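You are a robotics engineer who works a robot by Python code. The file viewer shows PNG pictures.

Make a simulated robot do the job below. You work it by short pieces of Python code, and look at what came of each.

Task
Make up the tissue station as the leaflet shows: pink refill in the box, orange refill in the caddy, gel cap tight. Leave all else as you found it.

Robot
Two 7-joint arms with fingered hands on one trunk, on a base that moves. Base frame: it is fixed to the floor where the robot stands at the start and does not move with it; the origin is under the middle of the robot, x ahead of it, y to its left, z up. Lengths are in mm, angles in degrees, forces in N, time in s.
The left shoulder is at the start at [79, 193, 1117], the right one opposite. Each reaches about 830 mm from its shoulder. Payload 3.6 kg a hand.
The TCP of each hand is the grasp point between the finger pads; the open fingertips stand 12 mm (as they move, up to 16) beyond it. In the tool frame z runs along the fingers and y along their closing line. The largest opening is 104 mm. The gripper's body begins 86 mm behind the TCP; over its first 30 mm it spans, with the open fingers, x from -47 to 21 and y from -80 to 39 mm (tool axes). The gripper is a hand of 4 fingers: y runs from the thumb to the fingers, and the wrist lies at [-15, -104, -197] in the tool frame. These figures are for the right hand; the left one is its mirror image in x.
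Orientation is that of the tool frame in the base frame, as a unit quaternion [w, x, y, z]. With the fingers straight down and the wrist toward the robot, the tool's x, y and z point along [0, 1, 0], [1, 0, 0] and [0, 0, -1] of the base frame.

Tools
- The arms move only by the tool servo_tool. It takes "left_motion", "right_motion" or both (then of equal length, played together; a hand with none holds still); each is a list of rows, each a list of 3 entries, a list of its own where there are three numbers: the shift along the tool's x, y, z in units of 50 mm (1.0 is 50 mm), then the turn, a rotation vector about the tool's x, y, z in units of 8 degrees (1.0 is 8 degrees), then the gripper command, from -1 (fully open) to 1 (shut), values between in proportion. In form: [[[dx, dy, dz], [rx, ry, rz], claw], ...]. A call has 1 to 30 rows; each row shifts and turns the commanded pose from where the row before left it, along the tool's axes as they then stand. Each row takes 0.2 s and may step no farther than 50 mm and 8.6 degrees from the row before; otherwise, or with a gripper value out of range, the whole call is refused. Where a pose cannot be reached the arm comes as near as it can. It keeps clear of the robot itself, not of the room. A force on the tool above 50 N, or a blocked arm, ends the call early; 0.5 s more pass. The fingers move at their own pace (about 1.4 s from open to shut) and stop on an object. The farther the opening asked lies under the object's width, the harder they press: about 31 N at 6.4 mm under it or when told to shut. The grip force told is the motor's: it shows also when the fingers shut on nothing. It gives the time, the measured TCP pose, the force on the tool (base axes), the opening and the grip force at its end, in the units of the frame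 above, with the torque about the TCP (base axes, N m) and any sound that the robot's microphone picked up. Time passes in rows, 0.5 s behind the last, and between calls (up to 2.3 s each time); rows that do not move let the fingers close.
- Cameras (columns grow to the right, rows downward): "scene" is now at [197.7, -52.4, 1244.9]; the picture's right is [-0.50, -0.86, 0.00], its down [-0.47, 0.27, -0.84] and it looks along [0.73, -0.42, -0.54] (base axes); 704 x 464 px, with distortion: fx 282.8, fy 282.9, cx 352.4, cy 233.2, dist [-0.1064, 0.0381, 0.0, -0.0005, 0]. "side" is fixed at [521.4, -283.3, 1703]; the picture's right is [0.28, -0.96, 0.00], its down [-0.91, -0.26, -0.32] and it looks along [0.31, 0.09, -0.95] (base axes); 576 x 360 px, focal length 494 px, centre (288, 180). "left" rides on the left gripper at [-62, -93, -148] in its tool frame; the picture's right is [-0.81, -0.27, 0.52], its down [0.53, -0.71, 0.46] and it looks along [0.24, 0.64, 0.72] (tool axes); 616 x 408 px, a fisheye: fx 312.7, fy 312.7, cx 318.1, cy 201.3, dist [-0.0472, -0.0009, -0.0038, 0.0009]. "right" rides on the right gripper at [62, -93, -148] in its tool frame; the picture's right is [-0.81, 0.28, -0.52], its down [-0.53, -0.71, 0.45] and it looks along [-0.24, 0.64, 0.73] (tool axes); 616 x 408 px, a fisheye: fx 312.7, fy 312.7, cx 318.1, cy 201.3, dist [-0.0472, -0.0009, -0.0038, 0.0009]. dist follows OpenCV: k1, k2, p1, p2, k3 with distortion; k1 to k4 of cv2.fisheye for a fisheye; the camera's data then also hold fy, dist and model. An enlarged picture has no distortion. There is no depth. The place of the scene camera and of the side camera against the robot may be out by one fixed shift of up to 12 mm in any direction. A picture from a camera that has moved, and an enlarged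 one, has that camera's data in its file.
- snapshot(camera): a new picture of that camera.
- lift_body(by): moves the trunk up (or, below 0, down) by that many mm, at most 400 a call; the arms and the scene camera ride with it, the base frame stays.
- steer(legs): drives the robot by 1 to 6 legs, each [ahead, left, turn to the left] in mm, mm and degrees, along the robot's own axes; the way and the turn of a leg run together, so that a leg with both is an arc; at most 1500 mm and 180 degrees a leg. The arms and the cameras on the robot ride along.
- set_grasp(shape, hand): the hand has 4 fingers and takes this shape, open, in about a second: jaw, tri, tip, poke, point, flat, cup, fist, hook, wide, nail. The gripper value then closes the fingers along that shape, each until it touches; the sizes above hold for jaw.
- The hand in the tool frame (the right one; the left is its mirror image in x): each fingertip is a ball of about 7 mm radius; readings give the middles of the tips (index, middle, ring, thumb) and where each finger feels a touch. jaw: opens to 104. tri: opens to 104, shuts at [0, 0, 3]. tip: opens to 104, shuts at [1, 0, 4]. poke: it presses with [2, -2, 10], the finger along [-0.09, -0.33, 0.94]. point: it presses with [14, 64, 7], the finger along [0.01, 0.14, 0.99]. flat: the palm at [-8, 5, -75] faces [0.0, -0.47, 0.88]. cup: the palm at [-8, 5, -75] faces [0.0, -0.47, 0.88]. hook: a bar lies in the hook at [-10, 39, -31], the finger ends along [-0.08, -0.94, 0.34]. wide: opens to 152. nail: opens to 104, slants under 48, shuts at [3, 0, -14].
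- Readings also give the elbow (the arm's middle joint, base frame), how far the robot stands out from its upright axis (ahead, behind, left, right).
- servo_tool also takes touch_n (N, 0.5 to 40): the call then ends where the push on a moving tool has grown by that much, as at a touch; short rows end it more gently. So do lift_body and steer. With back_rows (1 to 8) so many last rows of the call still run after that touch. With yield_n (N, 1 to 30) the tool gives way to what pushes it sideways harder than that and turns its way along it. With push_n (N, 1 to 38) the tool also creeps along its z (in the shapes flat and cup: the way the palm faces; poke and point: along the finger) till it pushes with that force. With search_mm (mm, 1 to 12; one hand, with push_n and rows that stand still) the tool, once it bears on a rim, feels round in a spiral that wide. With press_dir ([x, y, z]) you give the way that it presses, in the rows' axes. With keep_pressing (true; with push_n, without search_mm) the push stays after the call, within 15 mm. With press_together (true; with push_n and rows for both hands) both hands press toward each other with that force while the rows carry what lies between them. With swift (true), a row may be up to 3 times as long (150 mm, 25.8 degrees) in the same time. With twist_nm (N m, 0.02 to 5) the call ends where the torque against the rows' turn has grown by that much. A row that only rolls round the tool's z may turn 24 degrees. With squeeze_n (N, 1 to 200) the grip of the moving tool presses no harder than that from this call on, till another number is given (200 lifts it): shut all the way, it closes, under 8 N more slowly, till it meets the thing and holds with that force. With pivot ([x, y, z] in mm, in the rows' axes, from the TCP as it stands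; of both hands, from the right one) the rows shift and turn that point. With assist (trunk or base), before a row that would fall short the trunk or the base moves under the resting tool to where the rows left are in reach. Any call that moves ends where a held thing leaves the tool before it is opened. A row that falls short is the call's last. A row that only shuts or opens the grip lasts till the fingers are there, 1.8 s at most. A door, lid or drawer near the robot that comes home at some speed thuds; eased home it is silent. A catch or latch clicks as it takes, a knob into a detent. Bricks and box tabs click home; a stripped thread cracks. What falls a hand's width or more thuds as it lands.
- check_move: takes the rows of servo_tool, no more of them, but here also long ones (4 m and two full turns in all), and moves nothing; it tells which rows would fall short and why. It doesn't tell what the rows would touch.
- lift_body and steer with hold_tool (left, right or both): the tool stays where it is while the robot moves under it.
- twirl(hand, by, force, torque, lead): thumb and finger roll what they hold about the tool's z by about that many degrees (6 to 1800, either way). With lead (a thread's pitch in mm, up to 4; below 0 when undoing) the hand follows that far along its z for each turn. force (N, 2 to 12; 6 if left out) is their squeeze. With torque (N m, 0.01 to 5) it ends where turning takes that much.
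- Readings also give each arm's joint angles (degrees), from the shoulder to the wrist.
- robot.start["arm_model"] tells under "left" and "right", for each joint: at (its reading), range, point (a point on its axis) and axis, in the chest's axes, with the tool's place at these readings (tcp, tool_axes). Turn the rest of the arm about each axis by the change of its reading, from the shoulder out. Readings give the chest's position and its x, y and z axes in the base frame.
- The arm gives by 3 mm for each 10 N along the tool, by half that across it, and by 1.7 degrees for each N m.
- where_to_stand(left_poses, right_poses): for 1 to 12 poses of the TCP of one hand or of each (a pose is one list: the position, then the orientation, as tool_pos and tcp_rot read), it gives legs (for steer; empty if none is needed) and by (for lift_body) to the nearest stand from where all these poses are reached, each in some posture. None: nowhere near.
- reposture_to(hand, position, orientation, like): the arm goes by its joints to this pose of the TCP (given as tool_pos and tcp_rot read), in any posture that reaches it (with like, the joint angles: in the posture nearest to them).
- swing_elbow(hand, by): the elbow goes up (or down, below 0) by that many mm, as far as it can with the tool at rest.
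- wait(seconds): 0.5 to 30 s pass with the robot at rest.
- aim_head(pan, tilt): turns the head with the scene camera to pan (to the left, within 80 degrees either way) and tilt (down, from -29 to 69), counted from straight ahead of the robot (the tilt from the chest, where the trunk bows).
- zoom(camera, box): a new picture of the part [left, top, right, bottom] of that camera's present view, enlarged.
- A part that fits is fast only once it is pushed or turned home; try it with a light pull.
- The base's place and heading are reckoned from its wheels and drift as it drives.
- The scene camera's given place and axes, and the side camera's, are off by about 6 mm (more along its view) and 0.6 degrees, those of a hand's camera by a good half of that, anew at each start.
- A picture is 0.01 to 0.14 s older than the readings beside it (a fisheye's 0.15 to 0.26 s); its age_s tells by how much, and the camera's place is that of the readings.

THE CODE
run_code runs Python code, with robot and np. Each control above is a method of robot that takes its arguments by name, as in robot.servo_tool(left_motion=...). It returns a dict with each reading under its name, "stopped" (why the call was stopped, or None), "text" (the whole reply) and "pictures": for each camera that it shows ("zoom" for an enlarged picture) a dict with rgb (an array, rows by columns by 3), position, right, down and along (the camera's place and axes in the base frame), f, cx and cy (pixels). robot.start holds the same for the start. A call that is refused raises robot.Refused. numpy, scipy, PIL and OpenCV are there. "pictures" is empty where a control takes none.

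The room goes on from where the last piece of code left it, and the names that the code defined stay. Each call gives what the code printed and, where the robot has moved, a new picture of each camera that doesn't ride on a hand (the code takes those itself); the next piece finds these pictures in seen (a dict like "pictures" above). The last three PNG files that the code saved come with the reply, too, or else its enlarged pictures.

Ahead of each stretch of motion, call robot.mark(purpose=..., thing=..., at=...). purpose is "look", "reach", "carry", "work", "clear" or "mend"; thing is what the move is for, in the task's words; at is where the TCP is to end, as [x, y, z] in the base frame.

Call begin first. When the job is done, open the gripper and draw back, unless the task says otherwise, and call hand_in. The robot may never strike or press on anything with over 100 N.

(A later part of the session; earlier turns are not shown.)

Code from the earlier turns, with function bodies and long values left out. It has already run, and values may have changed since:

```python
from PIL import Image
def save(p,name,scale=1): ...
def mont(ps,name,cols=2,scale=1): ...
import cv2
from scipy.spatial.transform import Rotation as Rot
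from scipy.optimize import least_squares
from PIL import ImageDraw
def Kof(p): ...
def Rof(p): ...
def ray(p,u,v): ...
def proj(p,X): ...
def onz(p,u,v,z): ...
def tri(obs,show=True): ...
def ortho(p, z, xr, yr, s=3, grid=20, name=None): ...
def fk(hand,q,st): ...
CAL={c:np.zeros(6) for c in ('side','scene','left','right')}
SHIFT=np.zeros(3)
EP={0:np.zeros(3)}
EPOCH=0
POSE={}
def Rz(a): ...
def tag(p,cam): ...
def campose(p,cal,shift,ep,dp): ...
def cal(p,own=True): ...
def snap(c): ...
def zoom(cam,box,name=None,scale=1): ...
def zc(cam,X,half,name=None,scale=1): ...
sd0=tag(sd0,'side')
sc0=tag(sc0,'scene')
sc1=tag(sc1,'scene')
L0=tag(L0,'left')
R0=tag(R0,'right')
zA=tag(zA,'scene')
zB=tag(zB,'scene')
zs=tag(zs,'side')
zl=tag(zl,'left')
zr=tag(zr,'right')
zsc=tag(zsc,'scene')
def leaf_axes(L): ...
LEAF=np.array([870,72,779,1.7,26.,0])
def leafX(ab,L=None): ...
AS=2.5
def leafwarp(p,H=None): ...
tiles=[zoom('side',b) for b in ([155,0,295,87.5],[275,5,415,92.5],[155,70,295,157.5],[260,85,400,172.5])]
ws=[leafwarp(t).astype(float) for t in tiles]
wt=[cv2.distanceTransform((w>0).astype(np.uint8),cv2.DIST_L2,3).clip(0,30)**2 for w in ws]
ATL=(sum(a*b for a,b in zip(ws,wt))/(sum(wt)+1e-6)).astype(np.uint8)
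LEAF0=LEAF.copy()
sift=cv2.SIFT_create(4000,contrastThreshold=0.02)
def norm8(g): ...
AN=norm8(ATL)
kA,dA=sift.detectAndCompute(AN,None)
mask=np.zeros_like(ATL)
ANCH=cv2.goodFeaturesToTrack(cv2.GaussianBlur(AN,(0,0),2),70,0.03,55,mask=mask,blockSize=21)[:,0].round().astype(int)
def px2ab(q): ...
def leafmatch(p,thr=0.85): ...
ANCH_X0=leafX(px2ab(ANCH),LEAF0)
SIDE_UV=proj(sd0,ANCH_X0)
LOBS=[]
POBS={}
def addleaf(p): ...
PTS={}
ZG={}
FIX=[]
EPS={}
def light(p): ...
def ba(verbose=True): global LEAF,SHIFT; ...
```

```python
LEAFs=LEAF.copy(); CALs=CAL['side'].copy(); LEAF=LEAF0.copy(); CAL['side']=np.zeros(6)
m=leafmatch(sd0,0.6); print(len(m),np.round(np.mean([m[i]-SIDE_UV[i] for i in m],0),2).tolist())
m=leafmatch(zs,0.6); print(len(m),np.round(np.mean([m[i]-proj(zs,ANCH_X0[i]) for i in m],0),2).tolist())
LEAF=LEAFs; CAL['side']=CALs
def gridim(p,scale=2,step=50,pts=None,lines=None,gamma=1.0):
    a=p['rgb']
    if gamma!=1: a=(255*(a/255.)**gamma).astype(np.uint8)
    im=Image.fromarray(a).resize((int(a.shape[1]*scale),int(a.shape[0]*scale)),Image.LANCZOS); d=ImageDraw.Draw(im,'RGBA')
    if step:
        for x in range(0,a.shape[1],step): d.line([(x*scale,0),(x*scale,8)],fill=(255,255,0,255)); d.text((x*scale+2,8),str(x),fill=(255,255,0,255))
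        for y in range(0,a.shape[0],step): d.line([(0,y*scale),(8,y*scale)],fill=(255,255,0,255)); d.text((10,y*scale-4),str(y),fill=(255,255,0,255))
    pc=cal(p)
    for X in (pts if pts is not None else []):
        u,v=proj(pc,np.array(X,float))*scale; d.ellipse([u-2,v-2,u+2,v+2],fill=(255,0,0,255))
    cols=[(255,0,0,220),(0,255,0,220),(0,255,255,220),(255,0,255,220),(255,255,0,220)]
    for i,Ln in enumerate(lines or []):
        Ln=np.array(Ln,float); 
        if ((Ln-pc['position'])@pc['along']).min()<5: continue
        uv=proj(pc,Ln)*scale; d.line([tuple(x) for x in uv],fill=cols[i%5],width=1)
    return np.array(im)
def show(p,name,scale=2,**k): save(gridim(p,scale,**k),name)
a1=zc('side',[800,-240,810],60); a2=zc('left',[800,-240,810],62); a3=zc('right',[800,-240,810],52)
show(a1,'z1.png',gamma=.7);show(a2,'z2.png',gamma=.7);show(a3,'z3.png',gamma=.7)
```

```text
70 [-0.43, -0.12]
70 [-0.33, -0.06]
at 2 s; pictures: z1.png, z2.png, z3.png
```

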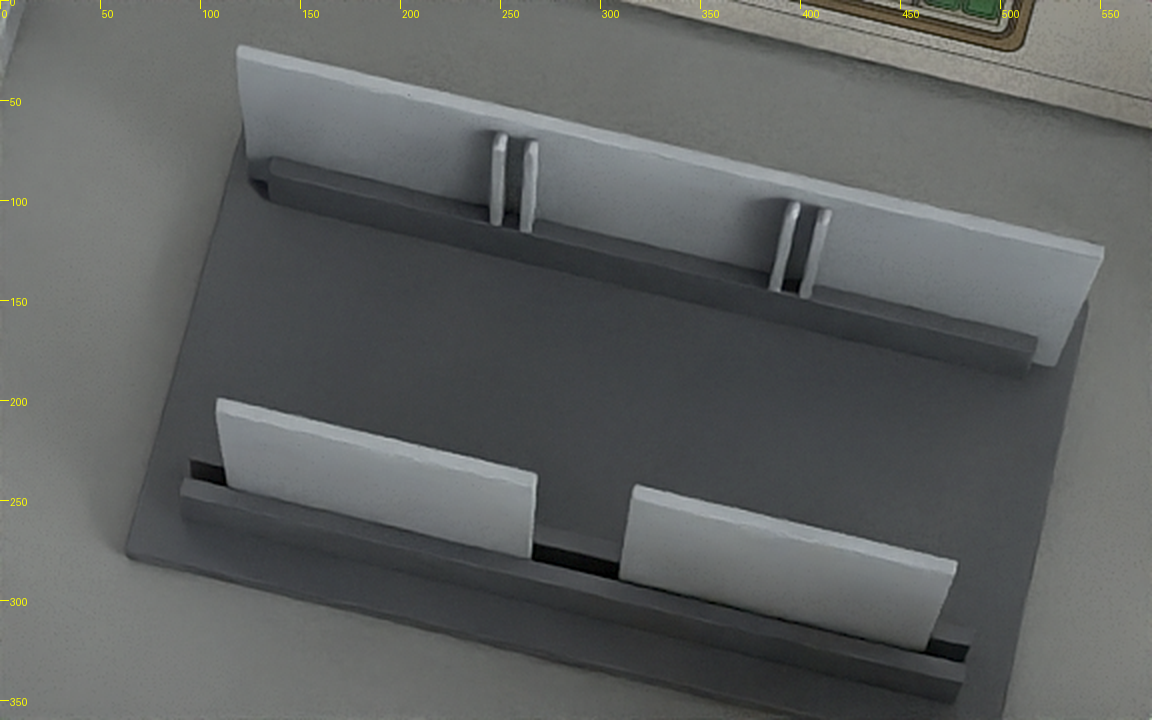

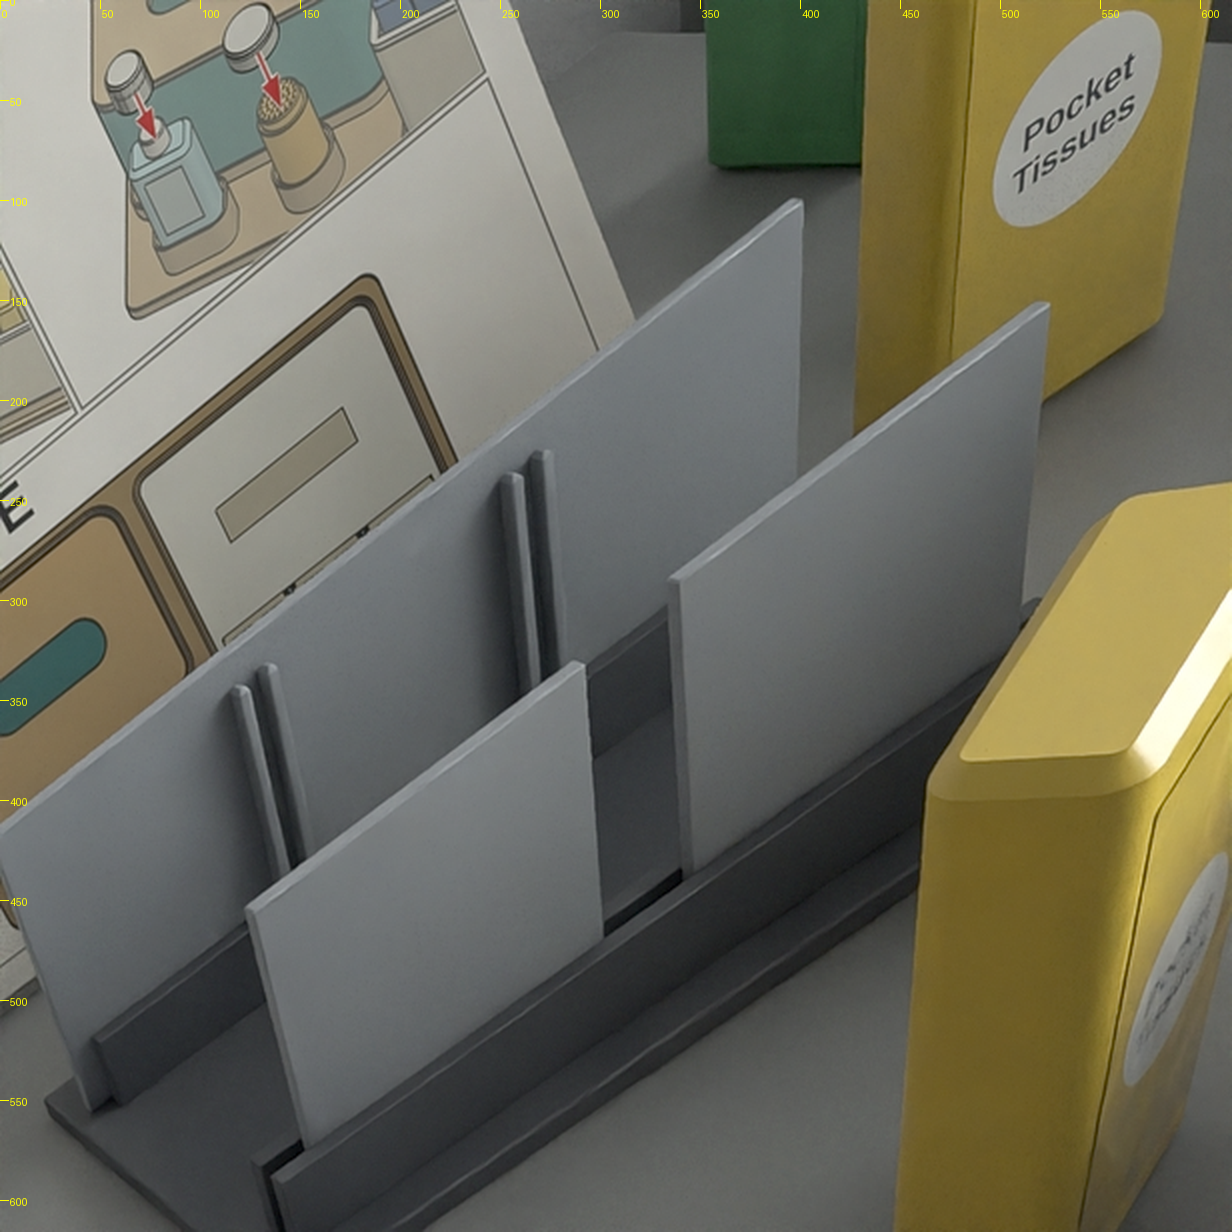

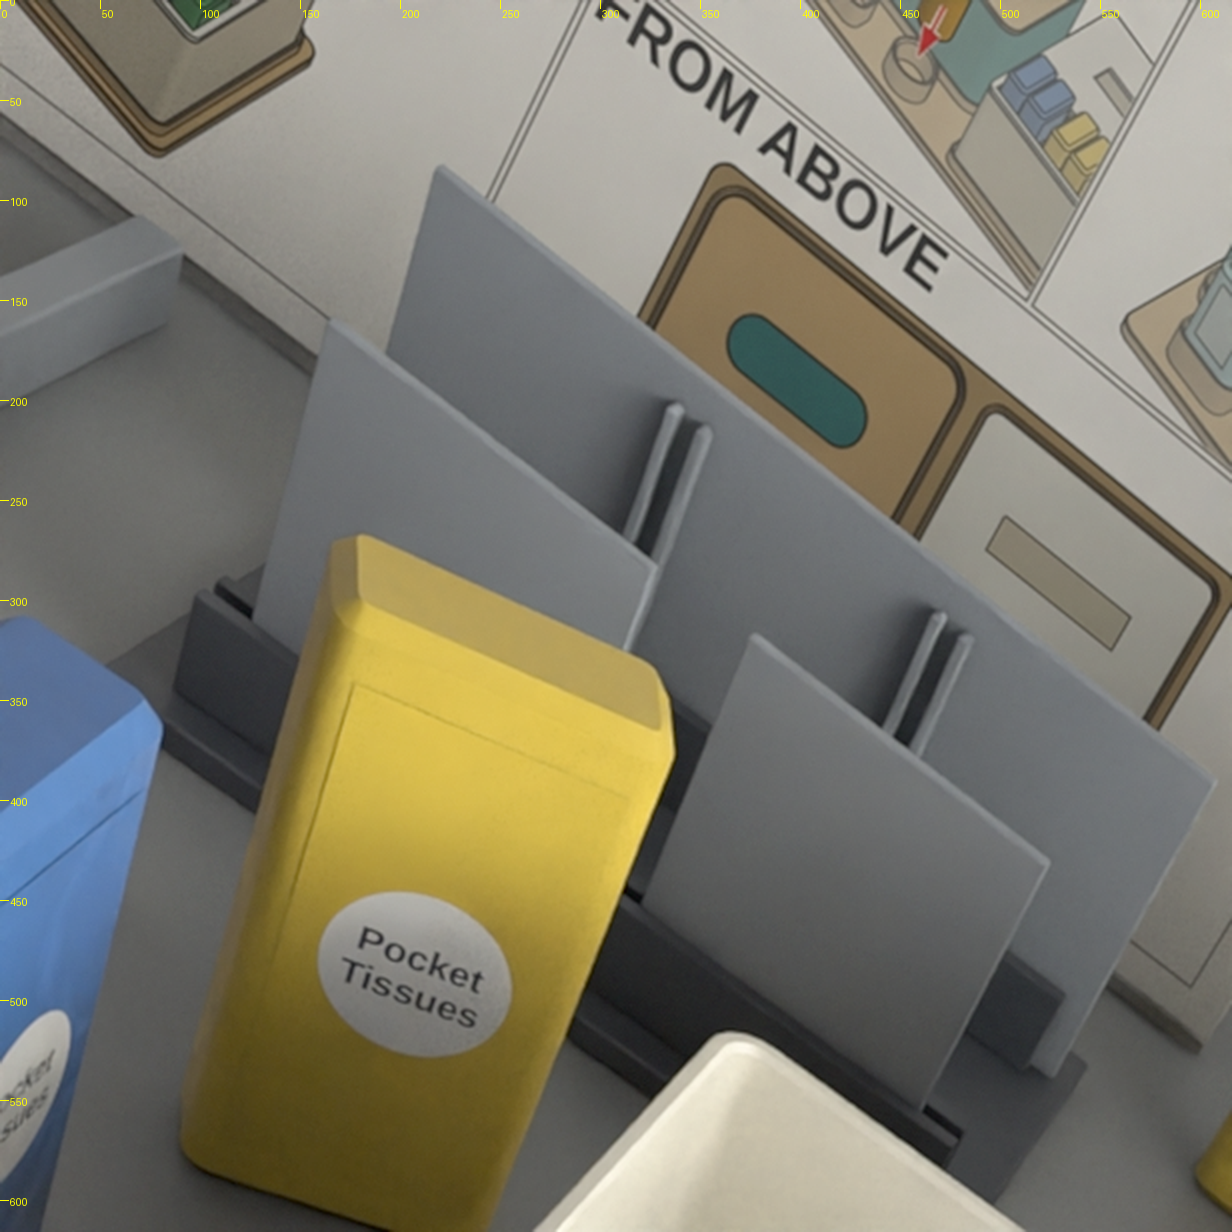

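```python
SIDE_UV=SIDE_UV+0.12
for i,(p,idx,uv) in enumerate(LOBS): LOBS[i]=(p,idx,uv+0.5)
def leafwarp(p,H=None):
    a,b=np.meshgrid(np.arange(0,int(440*AS))/AS-10,310-np.arange(0,int(320*AS))/AS)
    X=leafX(np.stack([a,b],-1)); uv=(proj(p,X)-0.5).astype(np.float32)
    behind=((X-p['position'])@p['along'])<20; uv[behind]=-10
    return cv2.remap(cv2.cvtColor(p['rgb'],cv2.COLOR_RGB2GRAY),uv[...,0],uv[...,1],cv2.INTER_CUBIC)
def obs(n,*L,sc=2,sg=0.8,g=None):
    POBS.setdefault(n,[]).extend([(light(p),u/sc,v/sc,sg) for p,u,v in L])
    if g: ZG[n]=g
def T(*L,sc=2): return tri([(cal(p),u/sc,v/sc) for p,u,v in L])
def Z(p,u,v,z,sc=2): return onz(cal(p),u/sc,v/sc,z)
obs('ldL',(a1,238,49),(a3,441,167),g='div'); obs('ldR',(a1,1103,251),(a2,799,202),(a3,1214,782),g='div')
obs('s1L',(a1,218,403),(a2,252,908),(a3,332,319),g='sdiv'); obs('s1R',(a1,537,478),(a2,581,662),(a3,655,567),g='sdiv')
obs('s2L',(a1,635,489),(a2,674,579),(a3,754,634),g='sdiv'); obs('s2R',(a1,956,566),(a2,1043,303),(a3,1048,862),g='sdiv')
obs('rib1',(a1,501,135),(a2,241,688),(a3,676,405)); obs('rib2',(a1,532,143),(a2,268,666),(a3,704,428))
obs('rib3',(a1,794,204),(a2,513,476),(a3,939,615)); obs('rib4',(a1,825,211),(a2,542,453),(a3,966,637))
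obs('ldLb',(a1,249,181),(a2,92,1111),g='divb',sg=1.2); obs('ldRb',(a1,1055,365),(a3,1054,1076),g='divb',sg=1.2)
obs('s2Rsc',(a1,956,566),(zB,1135,239),(a2,1043,303),sg=1.2)
ba()
c1=zc('side',[560,-395,830],75); c2=zc('right',[560,-395,810],100); 
show(c1,'z1.png',gamma=.8);show(c2,'z2.png',gamma=.8)
```

```text
left 0 62 rms px 0.11 [-0.01, -0.0, 0.0, -0.01, -0.01, 0.01]
right 0 31 rms px 0.10 [-0.0, 0.01, 0.0, -0.0, -0.0, -0.03]
scene 0 39 rms px 0.28 [0.01, 0.0, -0.0, -0.01, 0.03, 0.04]
scene 0 38 rms px 0.12 [-0.01, -0.0, 0.0, 0.03, -0.03, -0.02]
left 0 34 rms px 0.11 [-0.01, -0.0, 0.0, -0.01, -0.01, 0.01]
right 0 15 rms px 0.12 [-0.0, 0.01, 0.0, -0.0, -0.0, -0.03]
scene 0 26 rms px 0.12 [0.01, 0.0, -0.0, -0.01, 0.03, 0.04]
ldL [ 833.4 -161.3  837.4] [0.7 0.7]
ldR [ 839.5 -332.5  837.3] [0.5 0.8 0.2]
s1L [ 763.4 -178.6  837.6] [0.8 0.7 0.1]
s1R [ 765.8 -240.4  837.5] [0.4 0.5 0.2]
s2L [ 769.1 -258.9  837.6] [0.5 0.1 0.4]
s2R [ 771.3 -320.5  837.5] [0.2 0.5 0.4]
rib1 [ 832.1 -214.7  831.4] [1.  1.3 0.5]
rib2 [ 832.3 -220.9  831.4] [0.8 0.8 0.6]
rib3 [ 834.2 -273.1  831.1] [1.2 1.1 0.6]
rib4 [ 834.6 -279.3  830.9] [1.1 0.9 0.6]
ldLb [ 831.7 -161.1  765.2] [0.7 0.9]
ldRb [ 839.2 -332.6  765.1] [0.6 0.6]
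s2Rsc [ 771.3 -320.5  837.4] [0.1 0.8 0.4]
side [-0.33, -0.38, 0.15, 5.18, -0.47, 4.2] +- [0.11, 0.08, 0.15, 1.83, 2.98, 3.7]
scene [0.14, -0.16, -0.26, 3.18, 0.26, 16.28] +- [0.09, 0.14, 0.1, 1.17, 3.37, 2.61]
left [-0.22, -0.08, 0.19, -0.26, -0.44, 1.05] +- [0.13, 0.11, 0.13, 1.68, 1.5, 2.51]
right [-0.15, 0.27, 0.0, -0.22, -0.07, -3.28] +- [0.13, 0.11, 0.12, 1.6, 1.72, 2.2]
shift [-0.2 -3.2 -6.9] leaf [892.9  72.  779.    1.7  30.   -0. ] EP {0: [0.0, 0.0, 0.0]} cost 71.04949662679013
at 2 s; pictures: z1.png, z2.png
```

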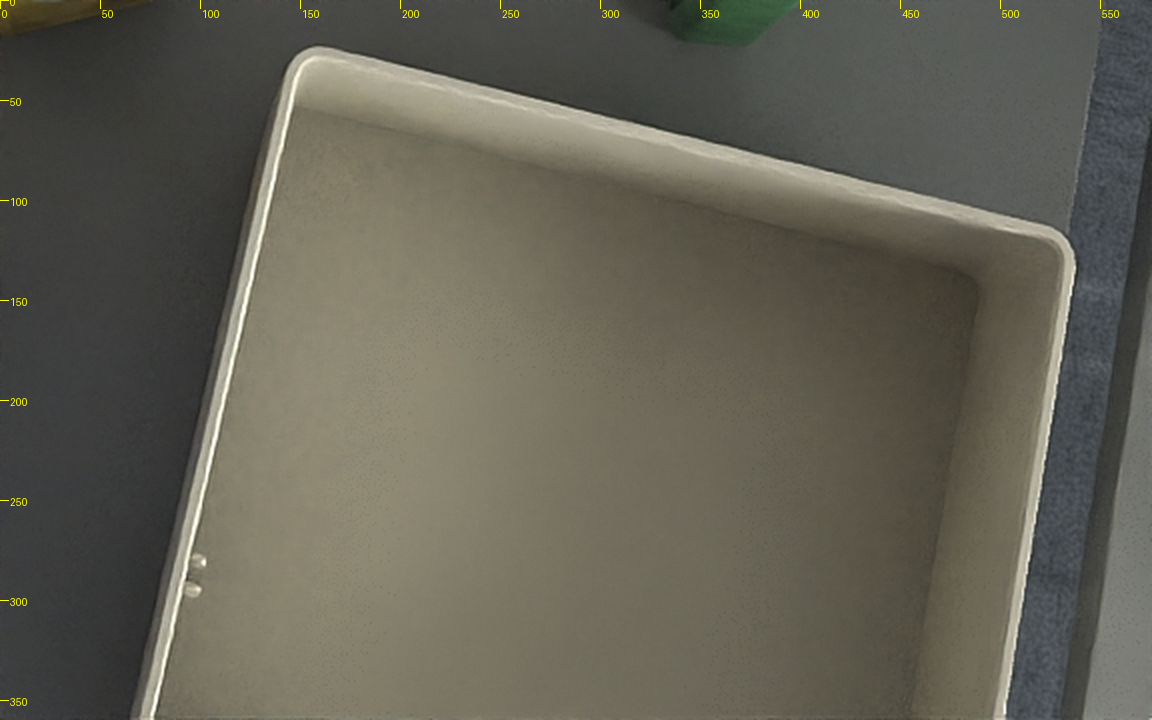

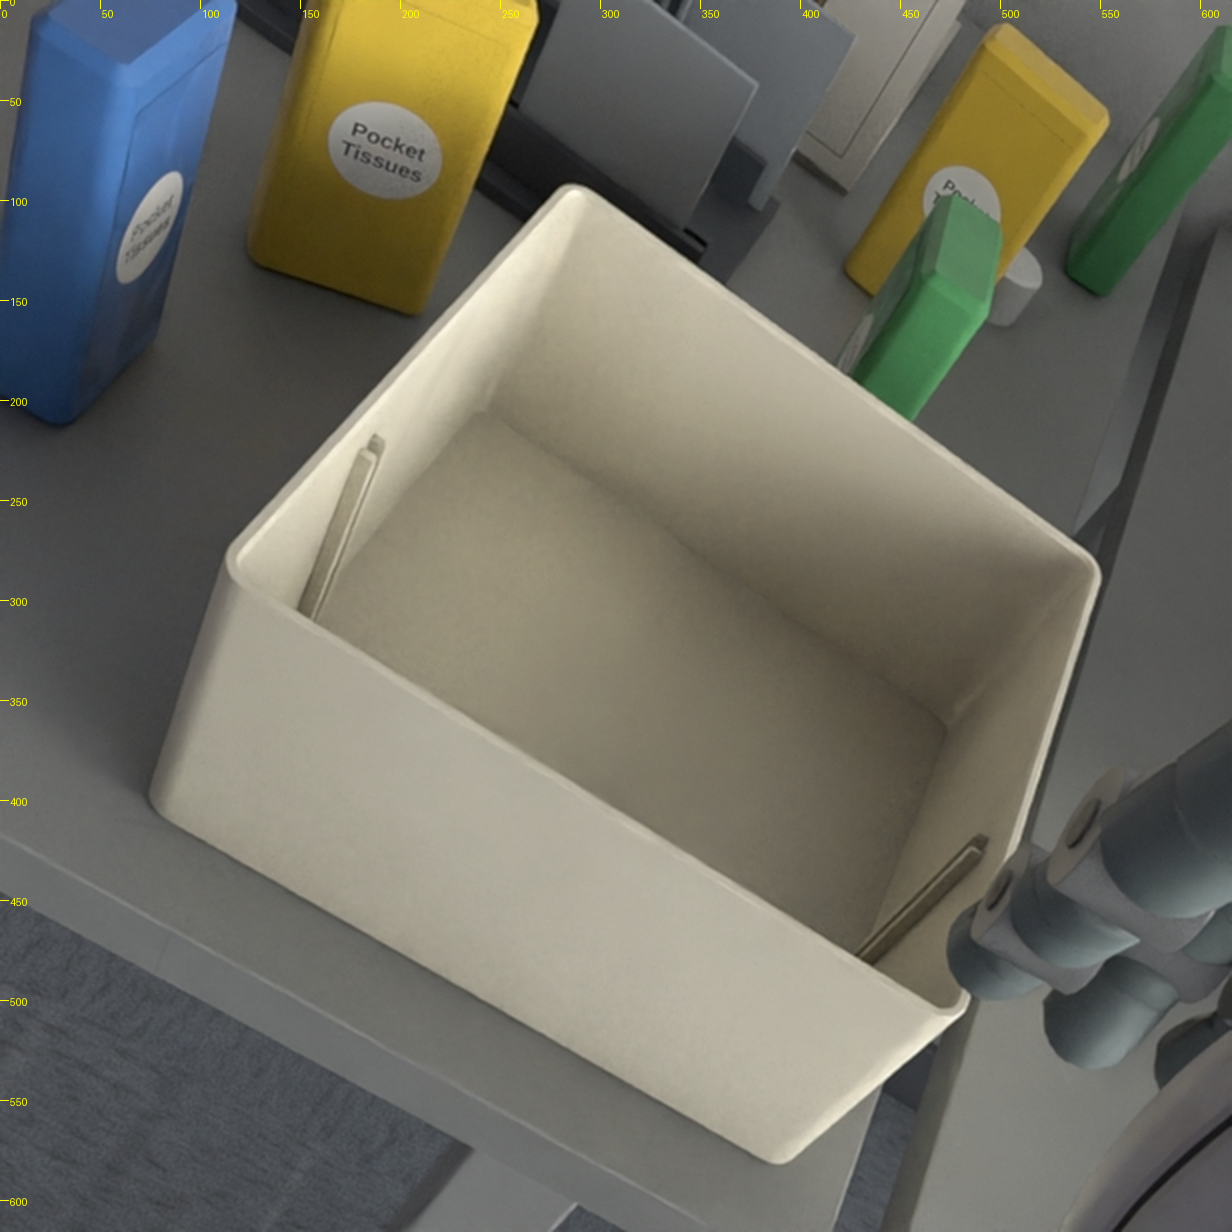

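```python
def rr(cx,cy,yaw,lx,ly,r,z,n=8):
    P=[]
    for k,(sx,sy) in enumerate(((1,1),(-1,1),(-1,-1),(1,-1))):
        for t in np.linspace(0,np.pi/2,n):
            a=t+k*np.pi/2; P.append([sx*(lx/2-r)+r*np.cos(a),sy*(ly/2-r)+r*np.sin(a),0])
    P.append(P[0]); Q=np.array(P)@Rz(yaw).T+[cx,cy,z]
    return Q
def circ(cx,cy,z,r,n=48): t=np.linspace(0,2*np.pi,n+1); return np.c_[cx+r*np.cos(t),cy+r*np.sin(t),np.full(n+1,z)]
def dense(C,step=10):
    out=[C[0]]
    for a,b in zip(C[:-1],C[1:]):
        n=max(1,int(np.linalg.norm(b-a)/step)); out+= [a+(b-a)*k/n for k in range(1,n+1)]
    return np.array(out)
def d2curve(pc,C,u,v):
    uv=proj(pc,C); a=uv[:-1]; b=uv[1:]; d=b-a; L2=(d**2).sum(1)+1e-12; q=np.array([u,v])
    t=np.clip(((q-a)*d).sum(1)/L2,0,1); e=q-(a+t[:,None]*d); dist=np.hypot(*e.T); i=dist.argmin()
    return dist[i]*np.sign(d[i,0]*e[i,1]-d[i,1]*e[i,0]+1e-12)
def fit(par,model,clicks,fixed=(),sc=2,prior=None,quiet=False):
    # par: dict; model(par)->dict of curves; clicks: list of (picture,curve,[(u,v),...])
    ks=[k for k in par if k not in fixed]; cl=[(cal(p),c,np.array(L,float)/sc) for p,c,L in clicks]
    def res(x):
        q=dict(par); q.update(zip(ks,x)); M=model(q); o=[]
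        for pc,c,L in cl:
            C=np.array(M[c],float)
            if C.ndim==1:
                for u,v in L: o+=list(proj(pc,C)-[u,v])
            else:
                if pc.get('model'): C=dense(C)
                o+=[d2curve(pc,C,u,v) for u,v in L]
        for k,(m_,s_) in (prior or {}).items(): o.append((q[k]-m_)/s_*0.7)
        return np.array(o)
    s=least_squares(res,[par[k] for k in ks],loss='soft_l1',f_scale=1.5); q=dict(par); q.update(zip(ks,s.x))
    sd=0.7*np.sqrt(np.diag(np.linalg.pinv(s.jac.T@s.jac)))
    if not quiet: print(' '.join('%s=%.2f(%.1f)'%(k,q[k],e) for k,e in zip(ks,sd))); print('  res px',np.round(s.fun,1))
    return q
def boxm(q): return dict(top=rr(q['x'],q['y'],q['a'],q['lx'],q['ly'],q['r'],q['zt']),inn=rr(q['x'],q['y'],q['a'],q['lx']-2*q['t'],q['ly']-2*q['t'],max(q['r']-q['t'],.5),q['zt']),bot=rr(q['x'],q['y'],q['a'],q['lx'],q['ly'],q['r'],q['zb']))
CAD=fit(dict(x=570,y=-395,a=2,lx=180,ly=180,r=8,zt=850,zb=760,t=3),boxm,[
 (c1,'top',[(400,64),(700,138),(1000,214),(1068,320),(1040,500),(1010,690),(1066,236),(293,57)]),
 (c2,'top',[(700,267),(900,414),(1050,525),(500,260),(400,367),(300,475),(1085,640),(1101,578),(573,184),(226,560)]),
 (c2,'bot',[(250,865),(500,1008),(700,1122),(780,1164)]),
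 (c1,'inn',[(281,150),(222,400),(165,660)])])
print(T((c1,199,561),(c2,377,440)),T((c1,193,590),(c2,369,452)))
print(Z(c2,981,840,838),Z(c2,975,851,838))
show(c2,'z1.png',1.5,lines=list(boxm(CAD).values()))
t1=zc('side',[570,-20,770],100); t2=zc('left',[570,-20,770],190); t3=zc('scene',[570,-20,770],90)
mont([gridim(t1),gridim(t3)],'z2.png',cols=1); show(t2,'z3.png')
```

```text
x=573.00(0.5) y=-397.24(0.1) a=2.09(0.1) lx=184.07(0.9) ly=177.31(0.3) r=6.05(0.9) zt=841.73(0.3) zb=758.68(1.4) t=0.91(0.3)
  res px [ 0.   0.4 -0.2 -0.3  0.   0.1 -1.3  2.6  0.7  0.2 -0.5 -0.6 -0.3 -0.4  1.6 -0.1  0.1  0.   0.1  0.1 -0.1 -0.2 -0.3  0.7 -0.3]
[ 548.2 -313.1  828.7] res [0.2 0.2]
[ 542.1 -313.7  829.8] res [0.1 0.1]
[ 548.2 -313.1  828.7] [ 542.1 -313.7  829.8]
[ 543.3 -479.2  838. ] [ 538.8 -478.8  838. ]
at 2 s; pictures: z1.png, z2.png, z3.png
```

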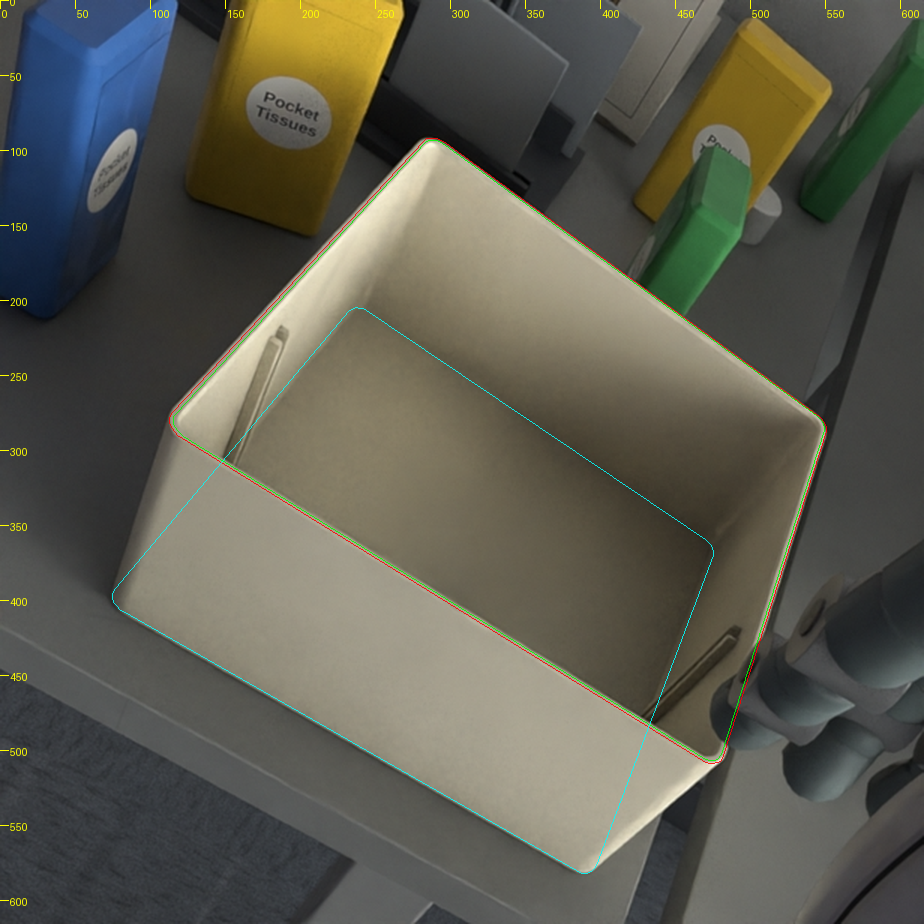

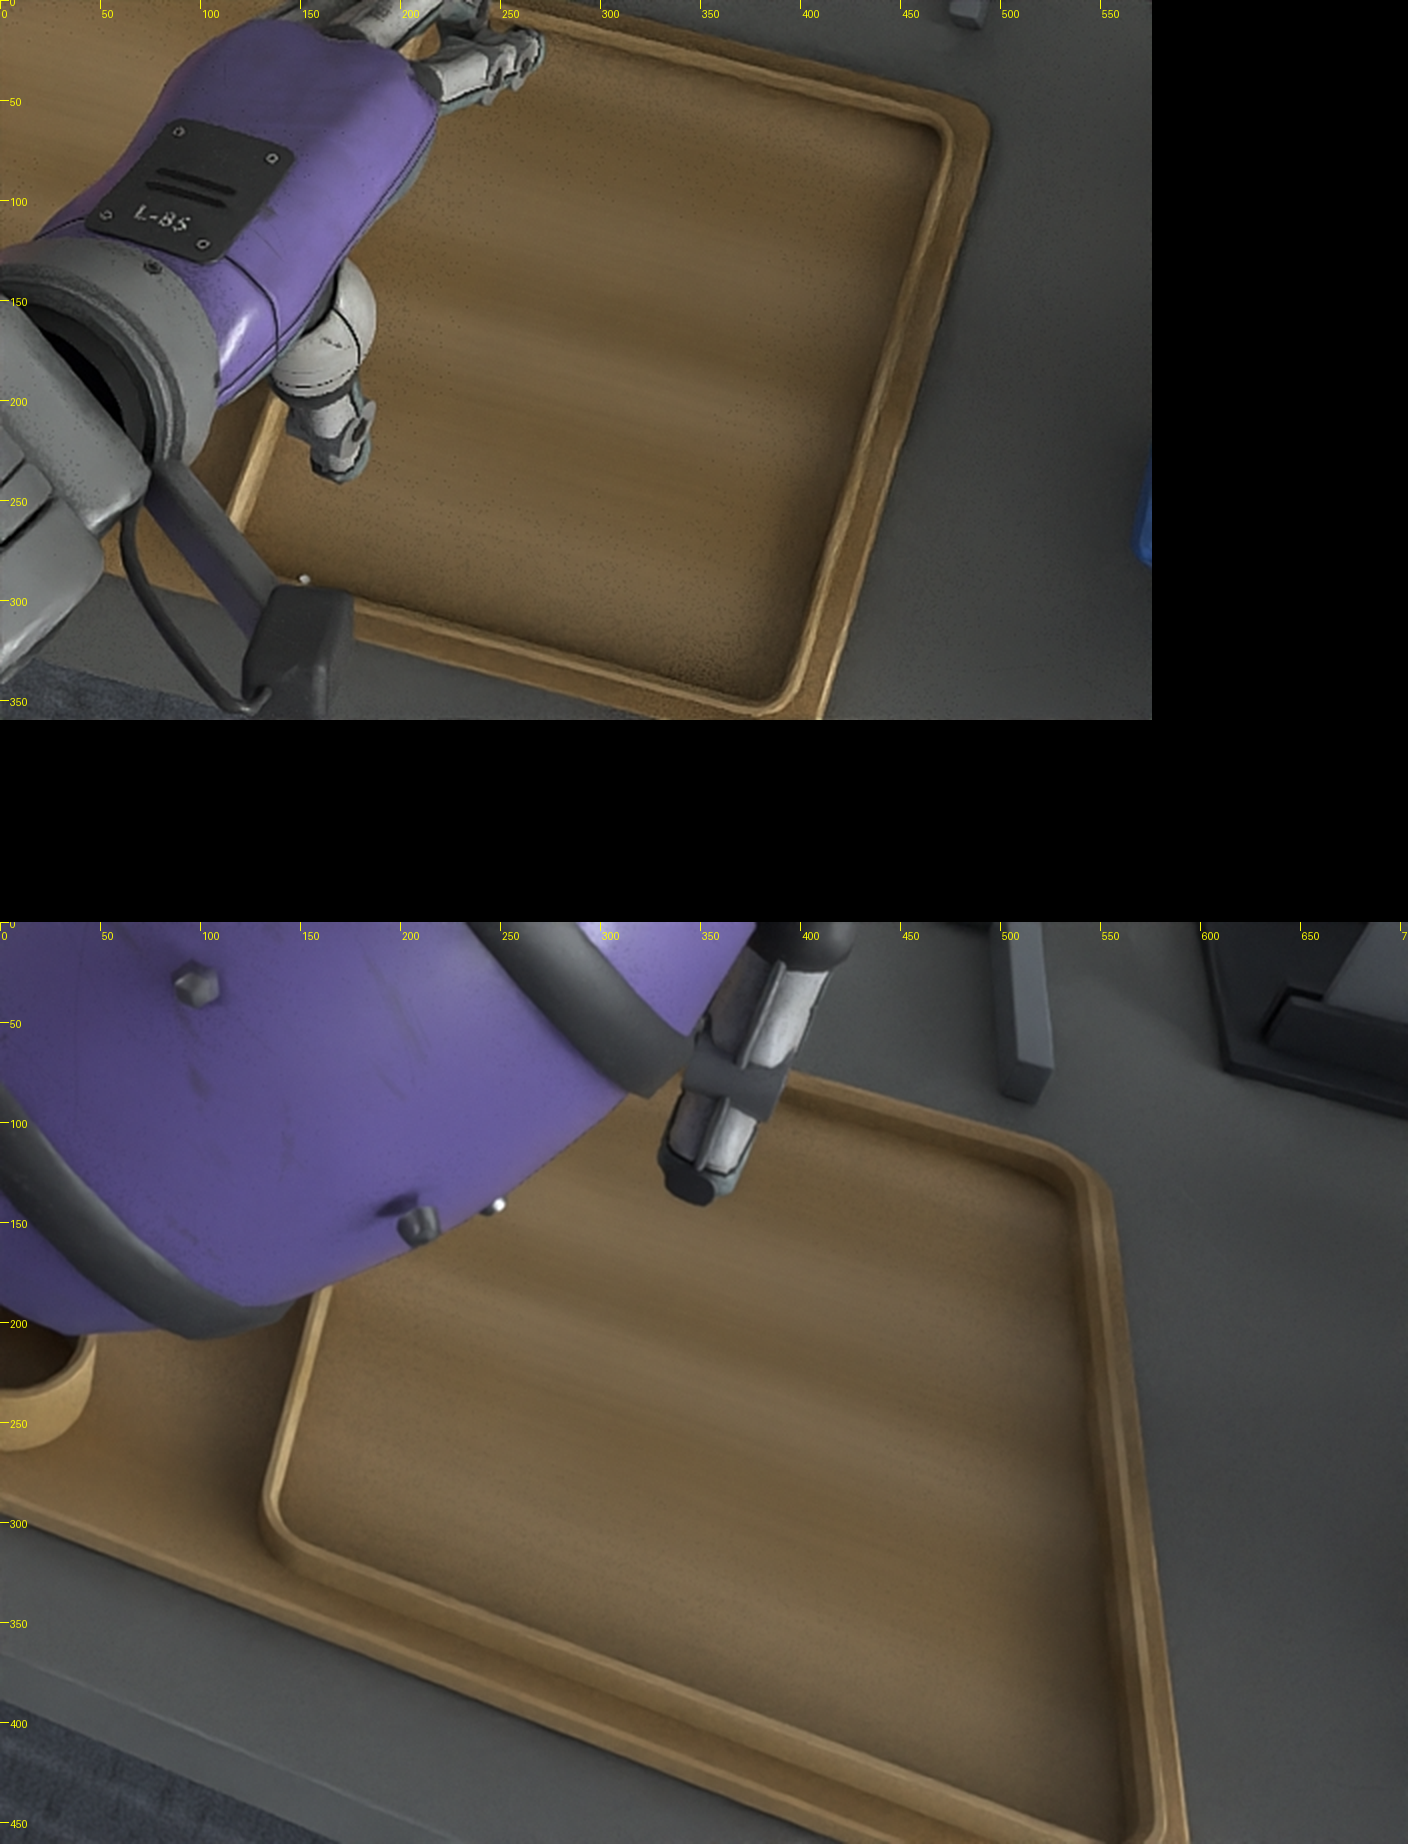

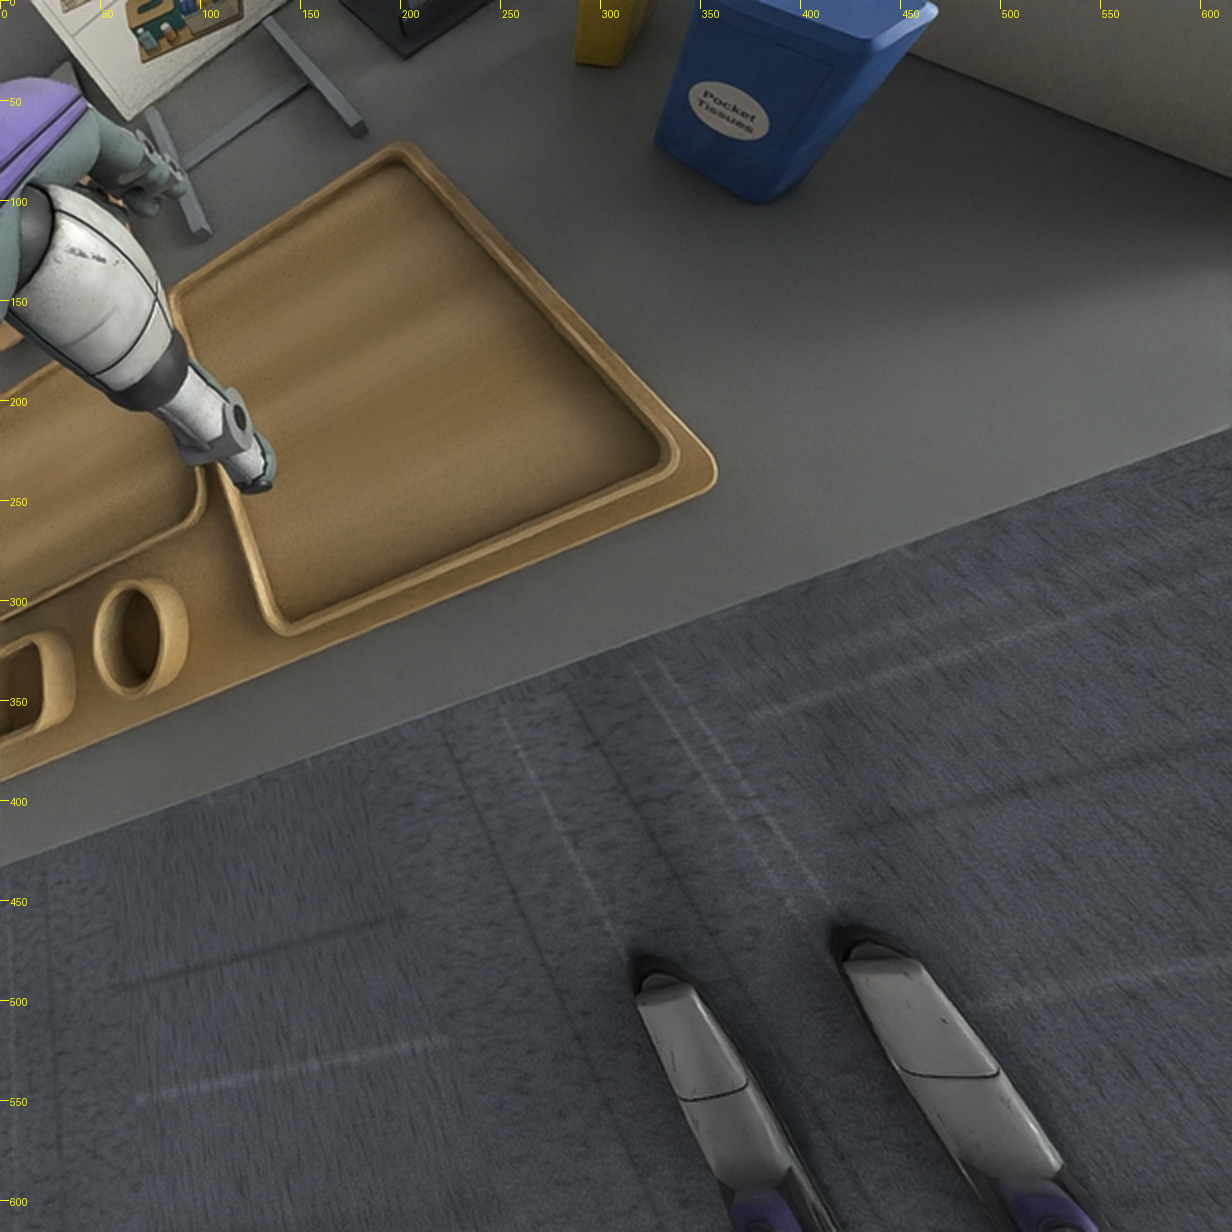

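```python
u1=zc('side',[660,-105,772],48); u2=zc('side',[490,-110,772],48); u3=zc('left',[660,-105,772],52); u4=zc('left',[490,-110,772],52); u5=zc('left',[490,90,772],70); u6=zc('scene',[490,70,772],59)
mont([gridim(u1),gridim(u2)],'z1.png',cols=1); mont([gridim(u3,1.25),gridim(u4,1.25)],'z2.png'); mont([gridim(u5,1.25),gridim(u6,1.25)],'z3.png')
```

```text
at 2 s; pictures: z1.png, z2.png, z3.png
```

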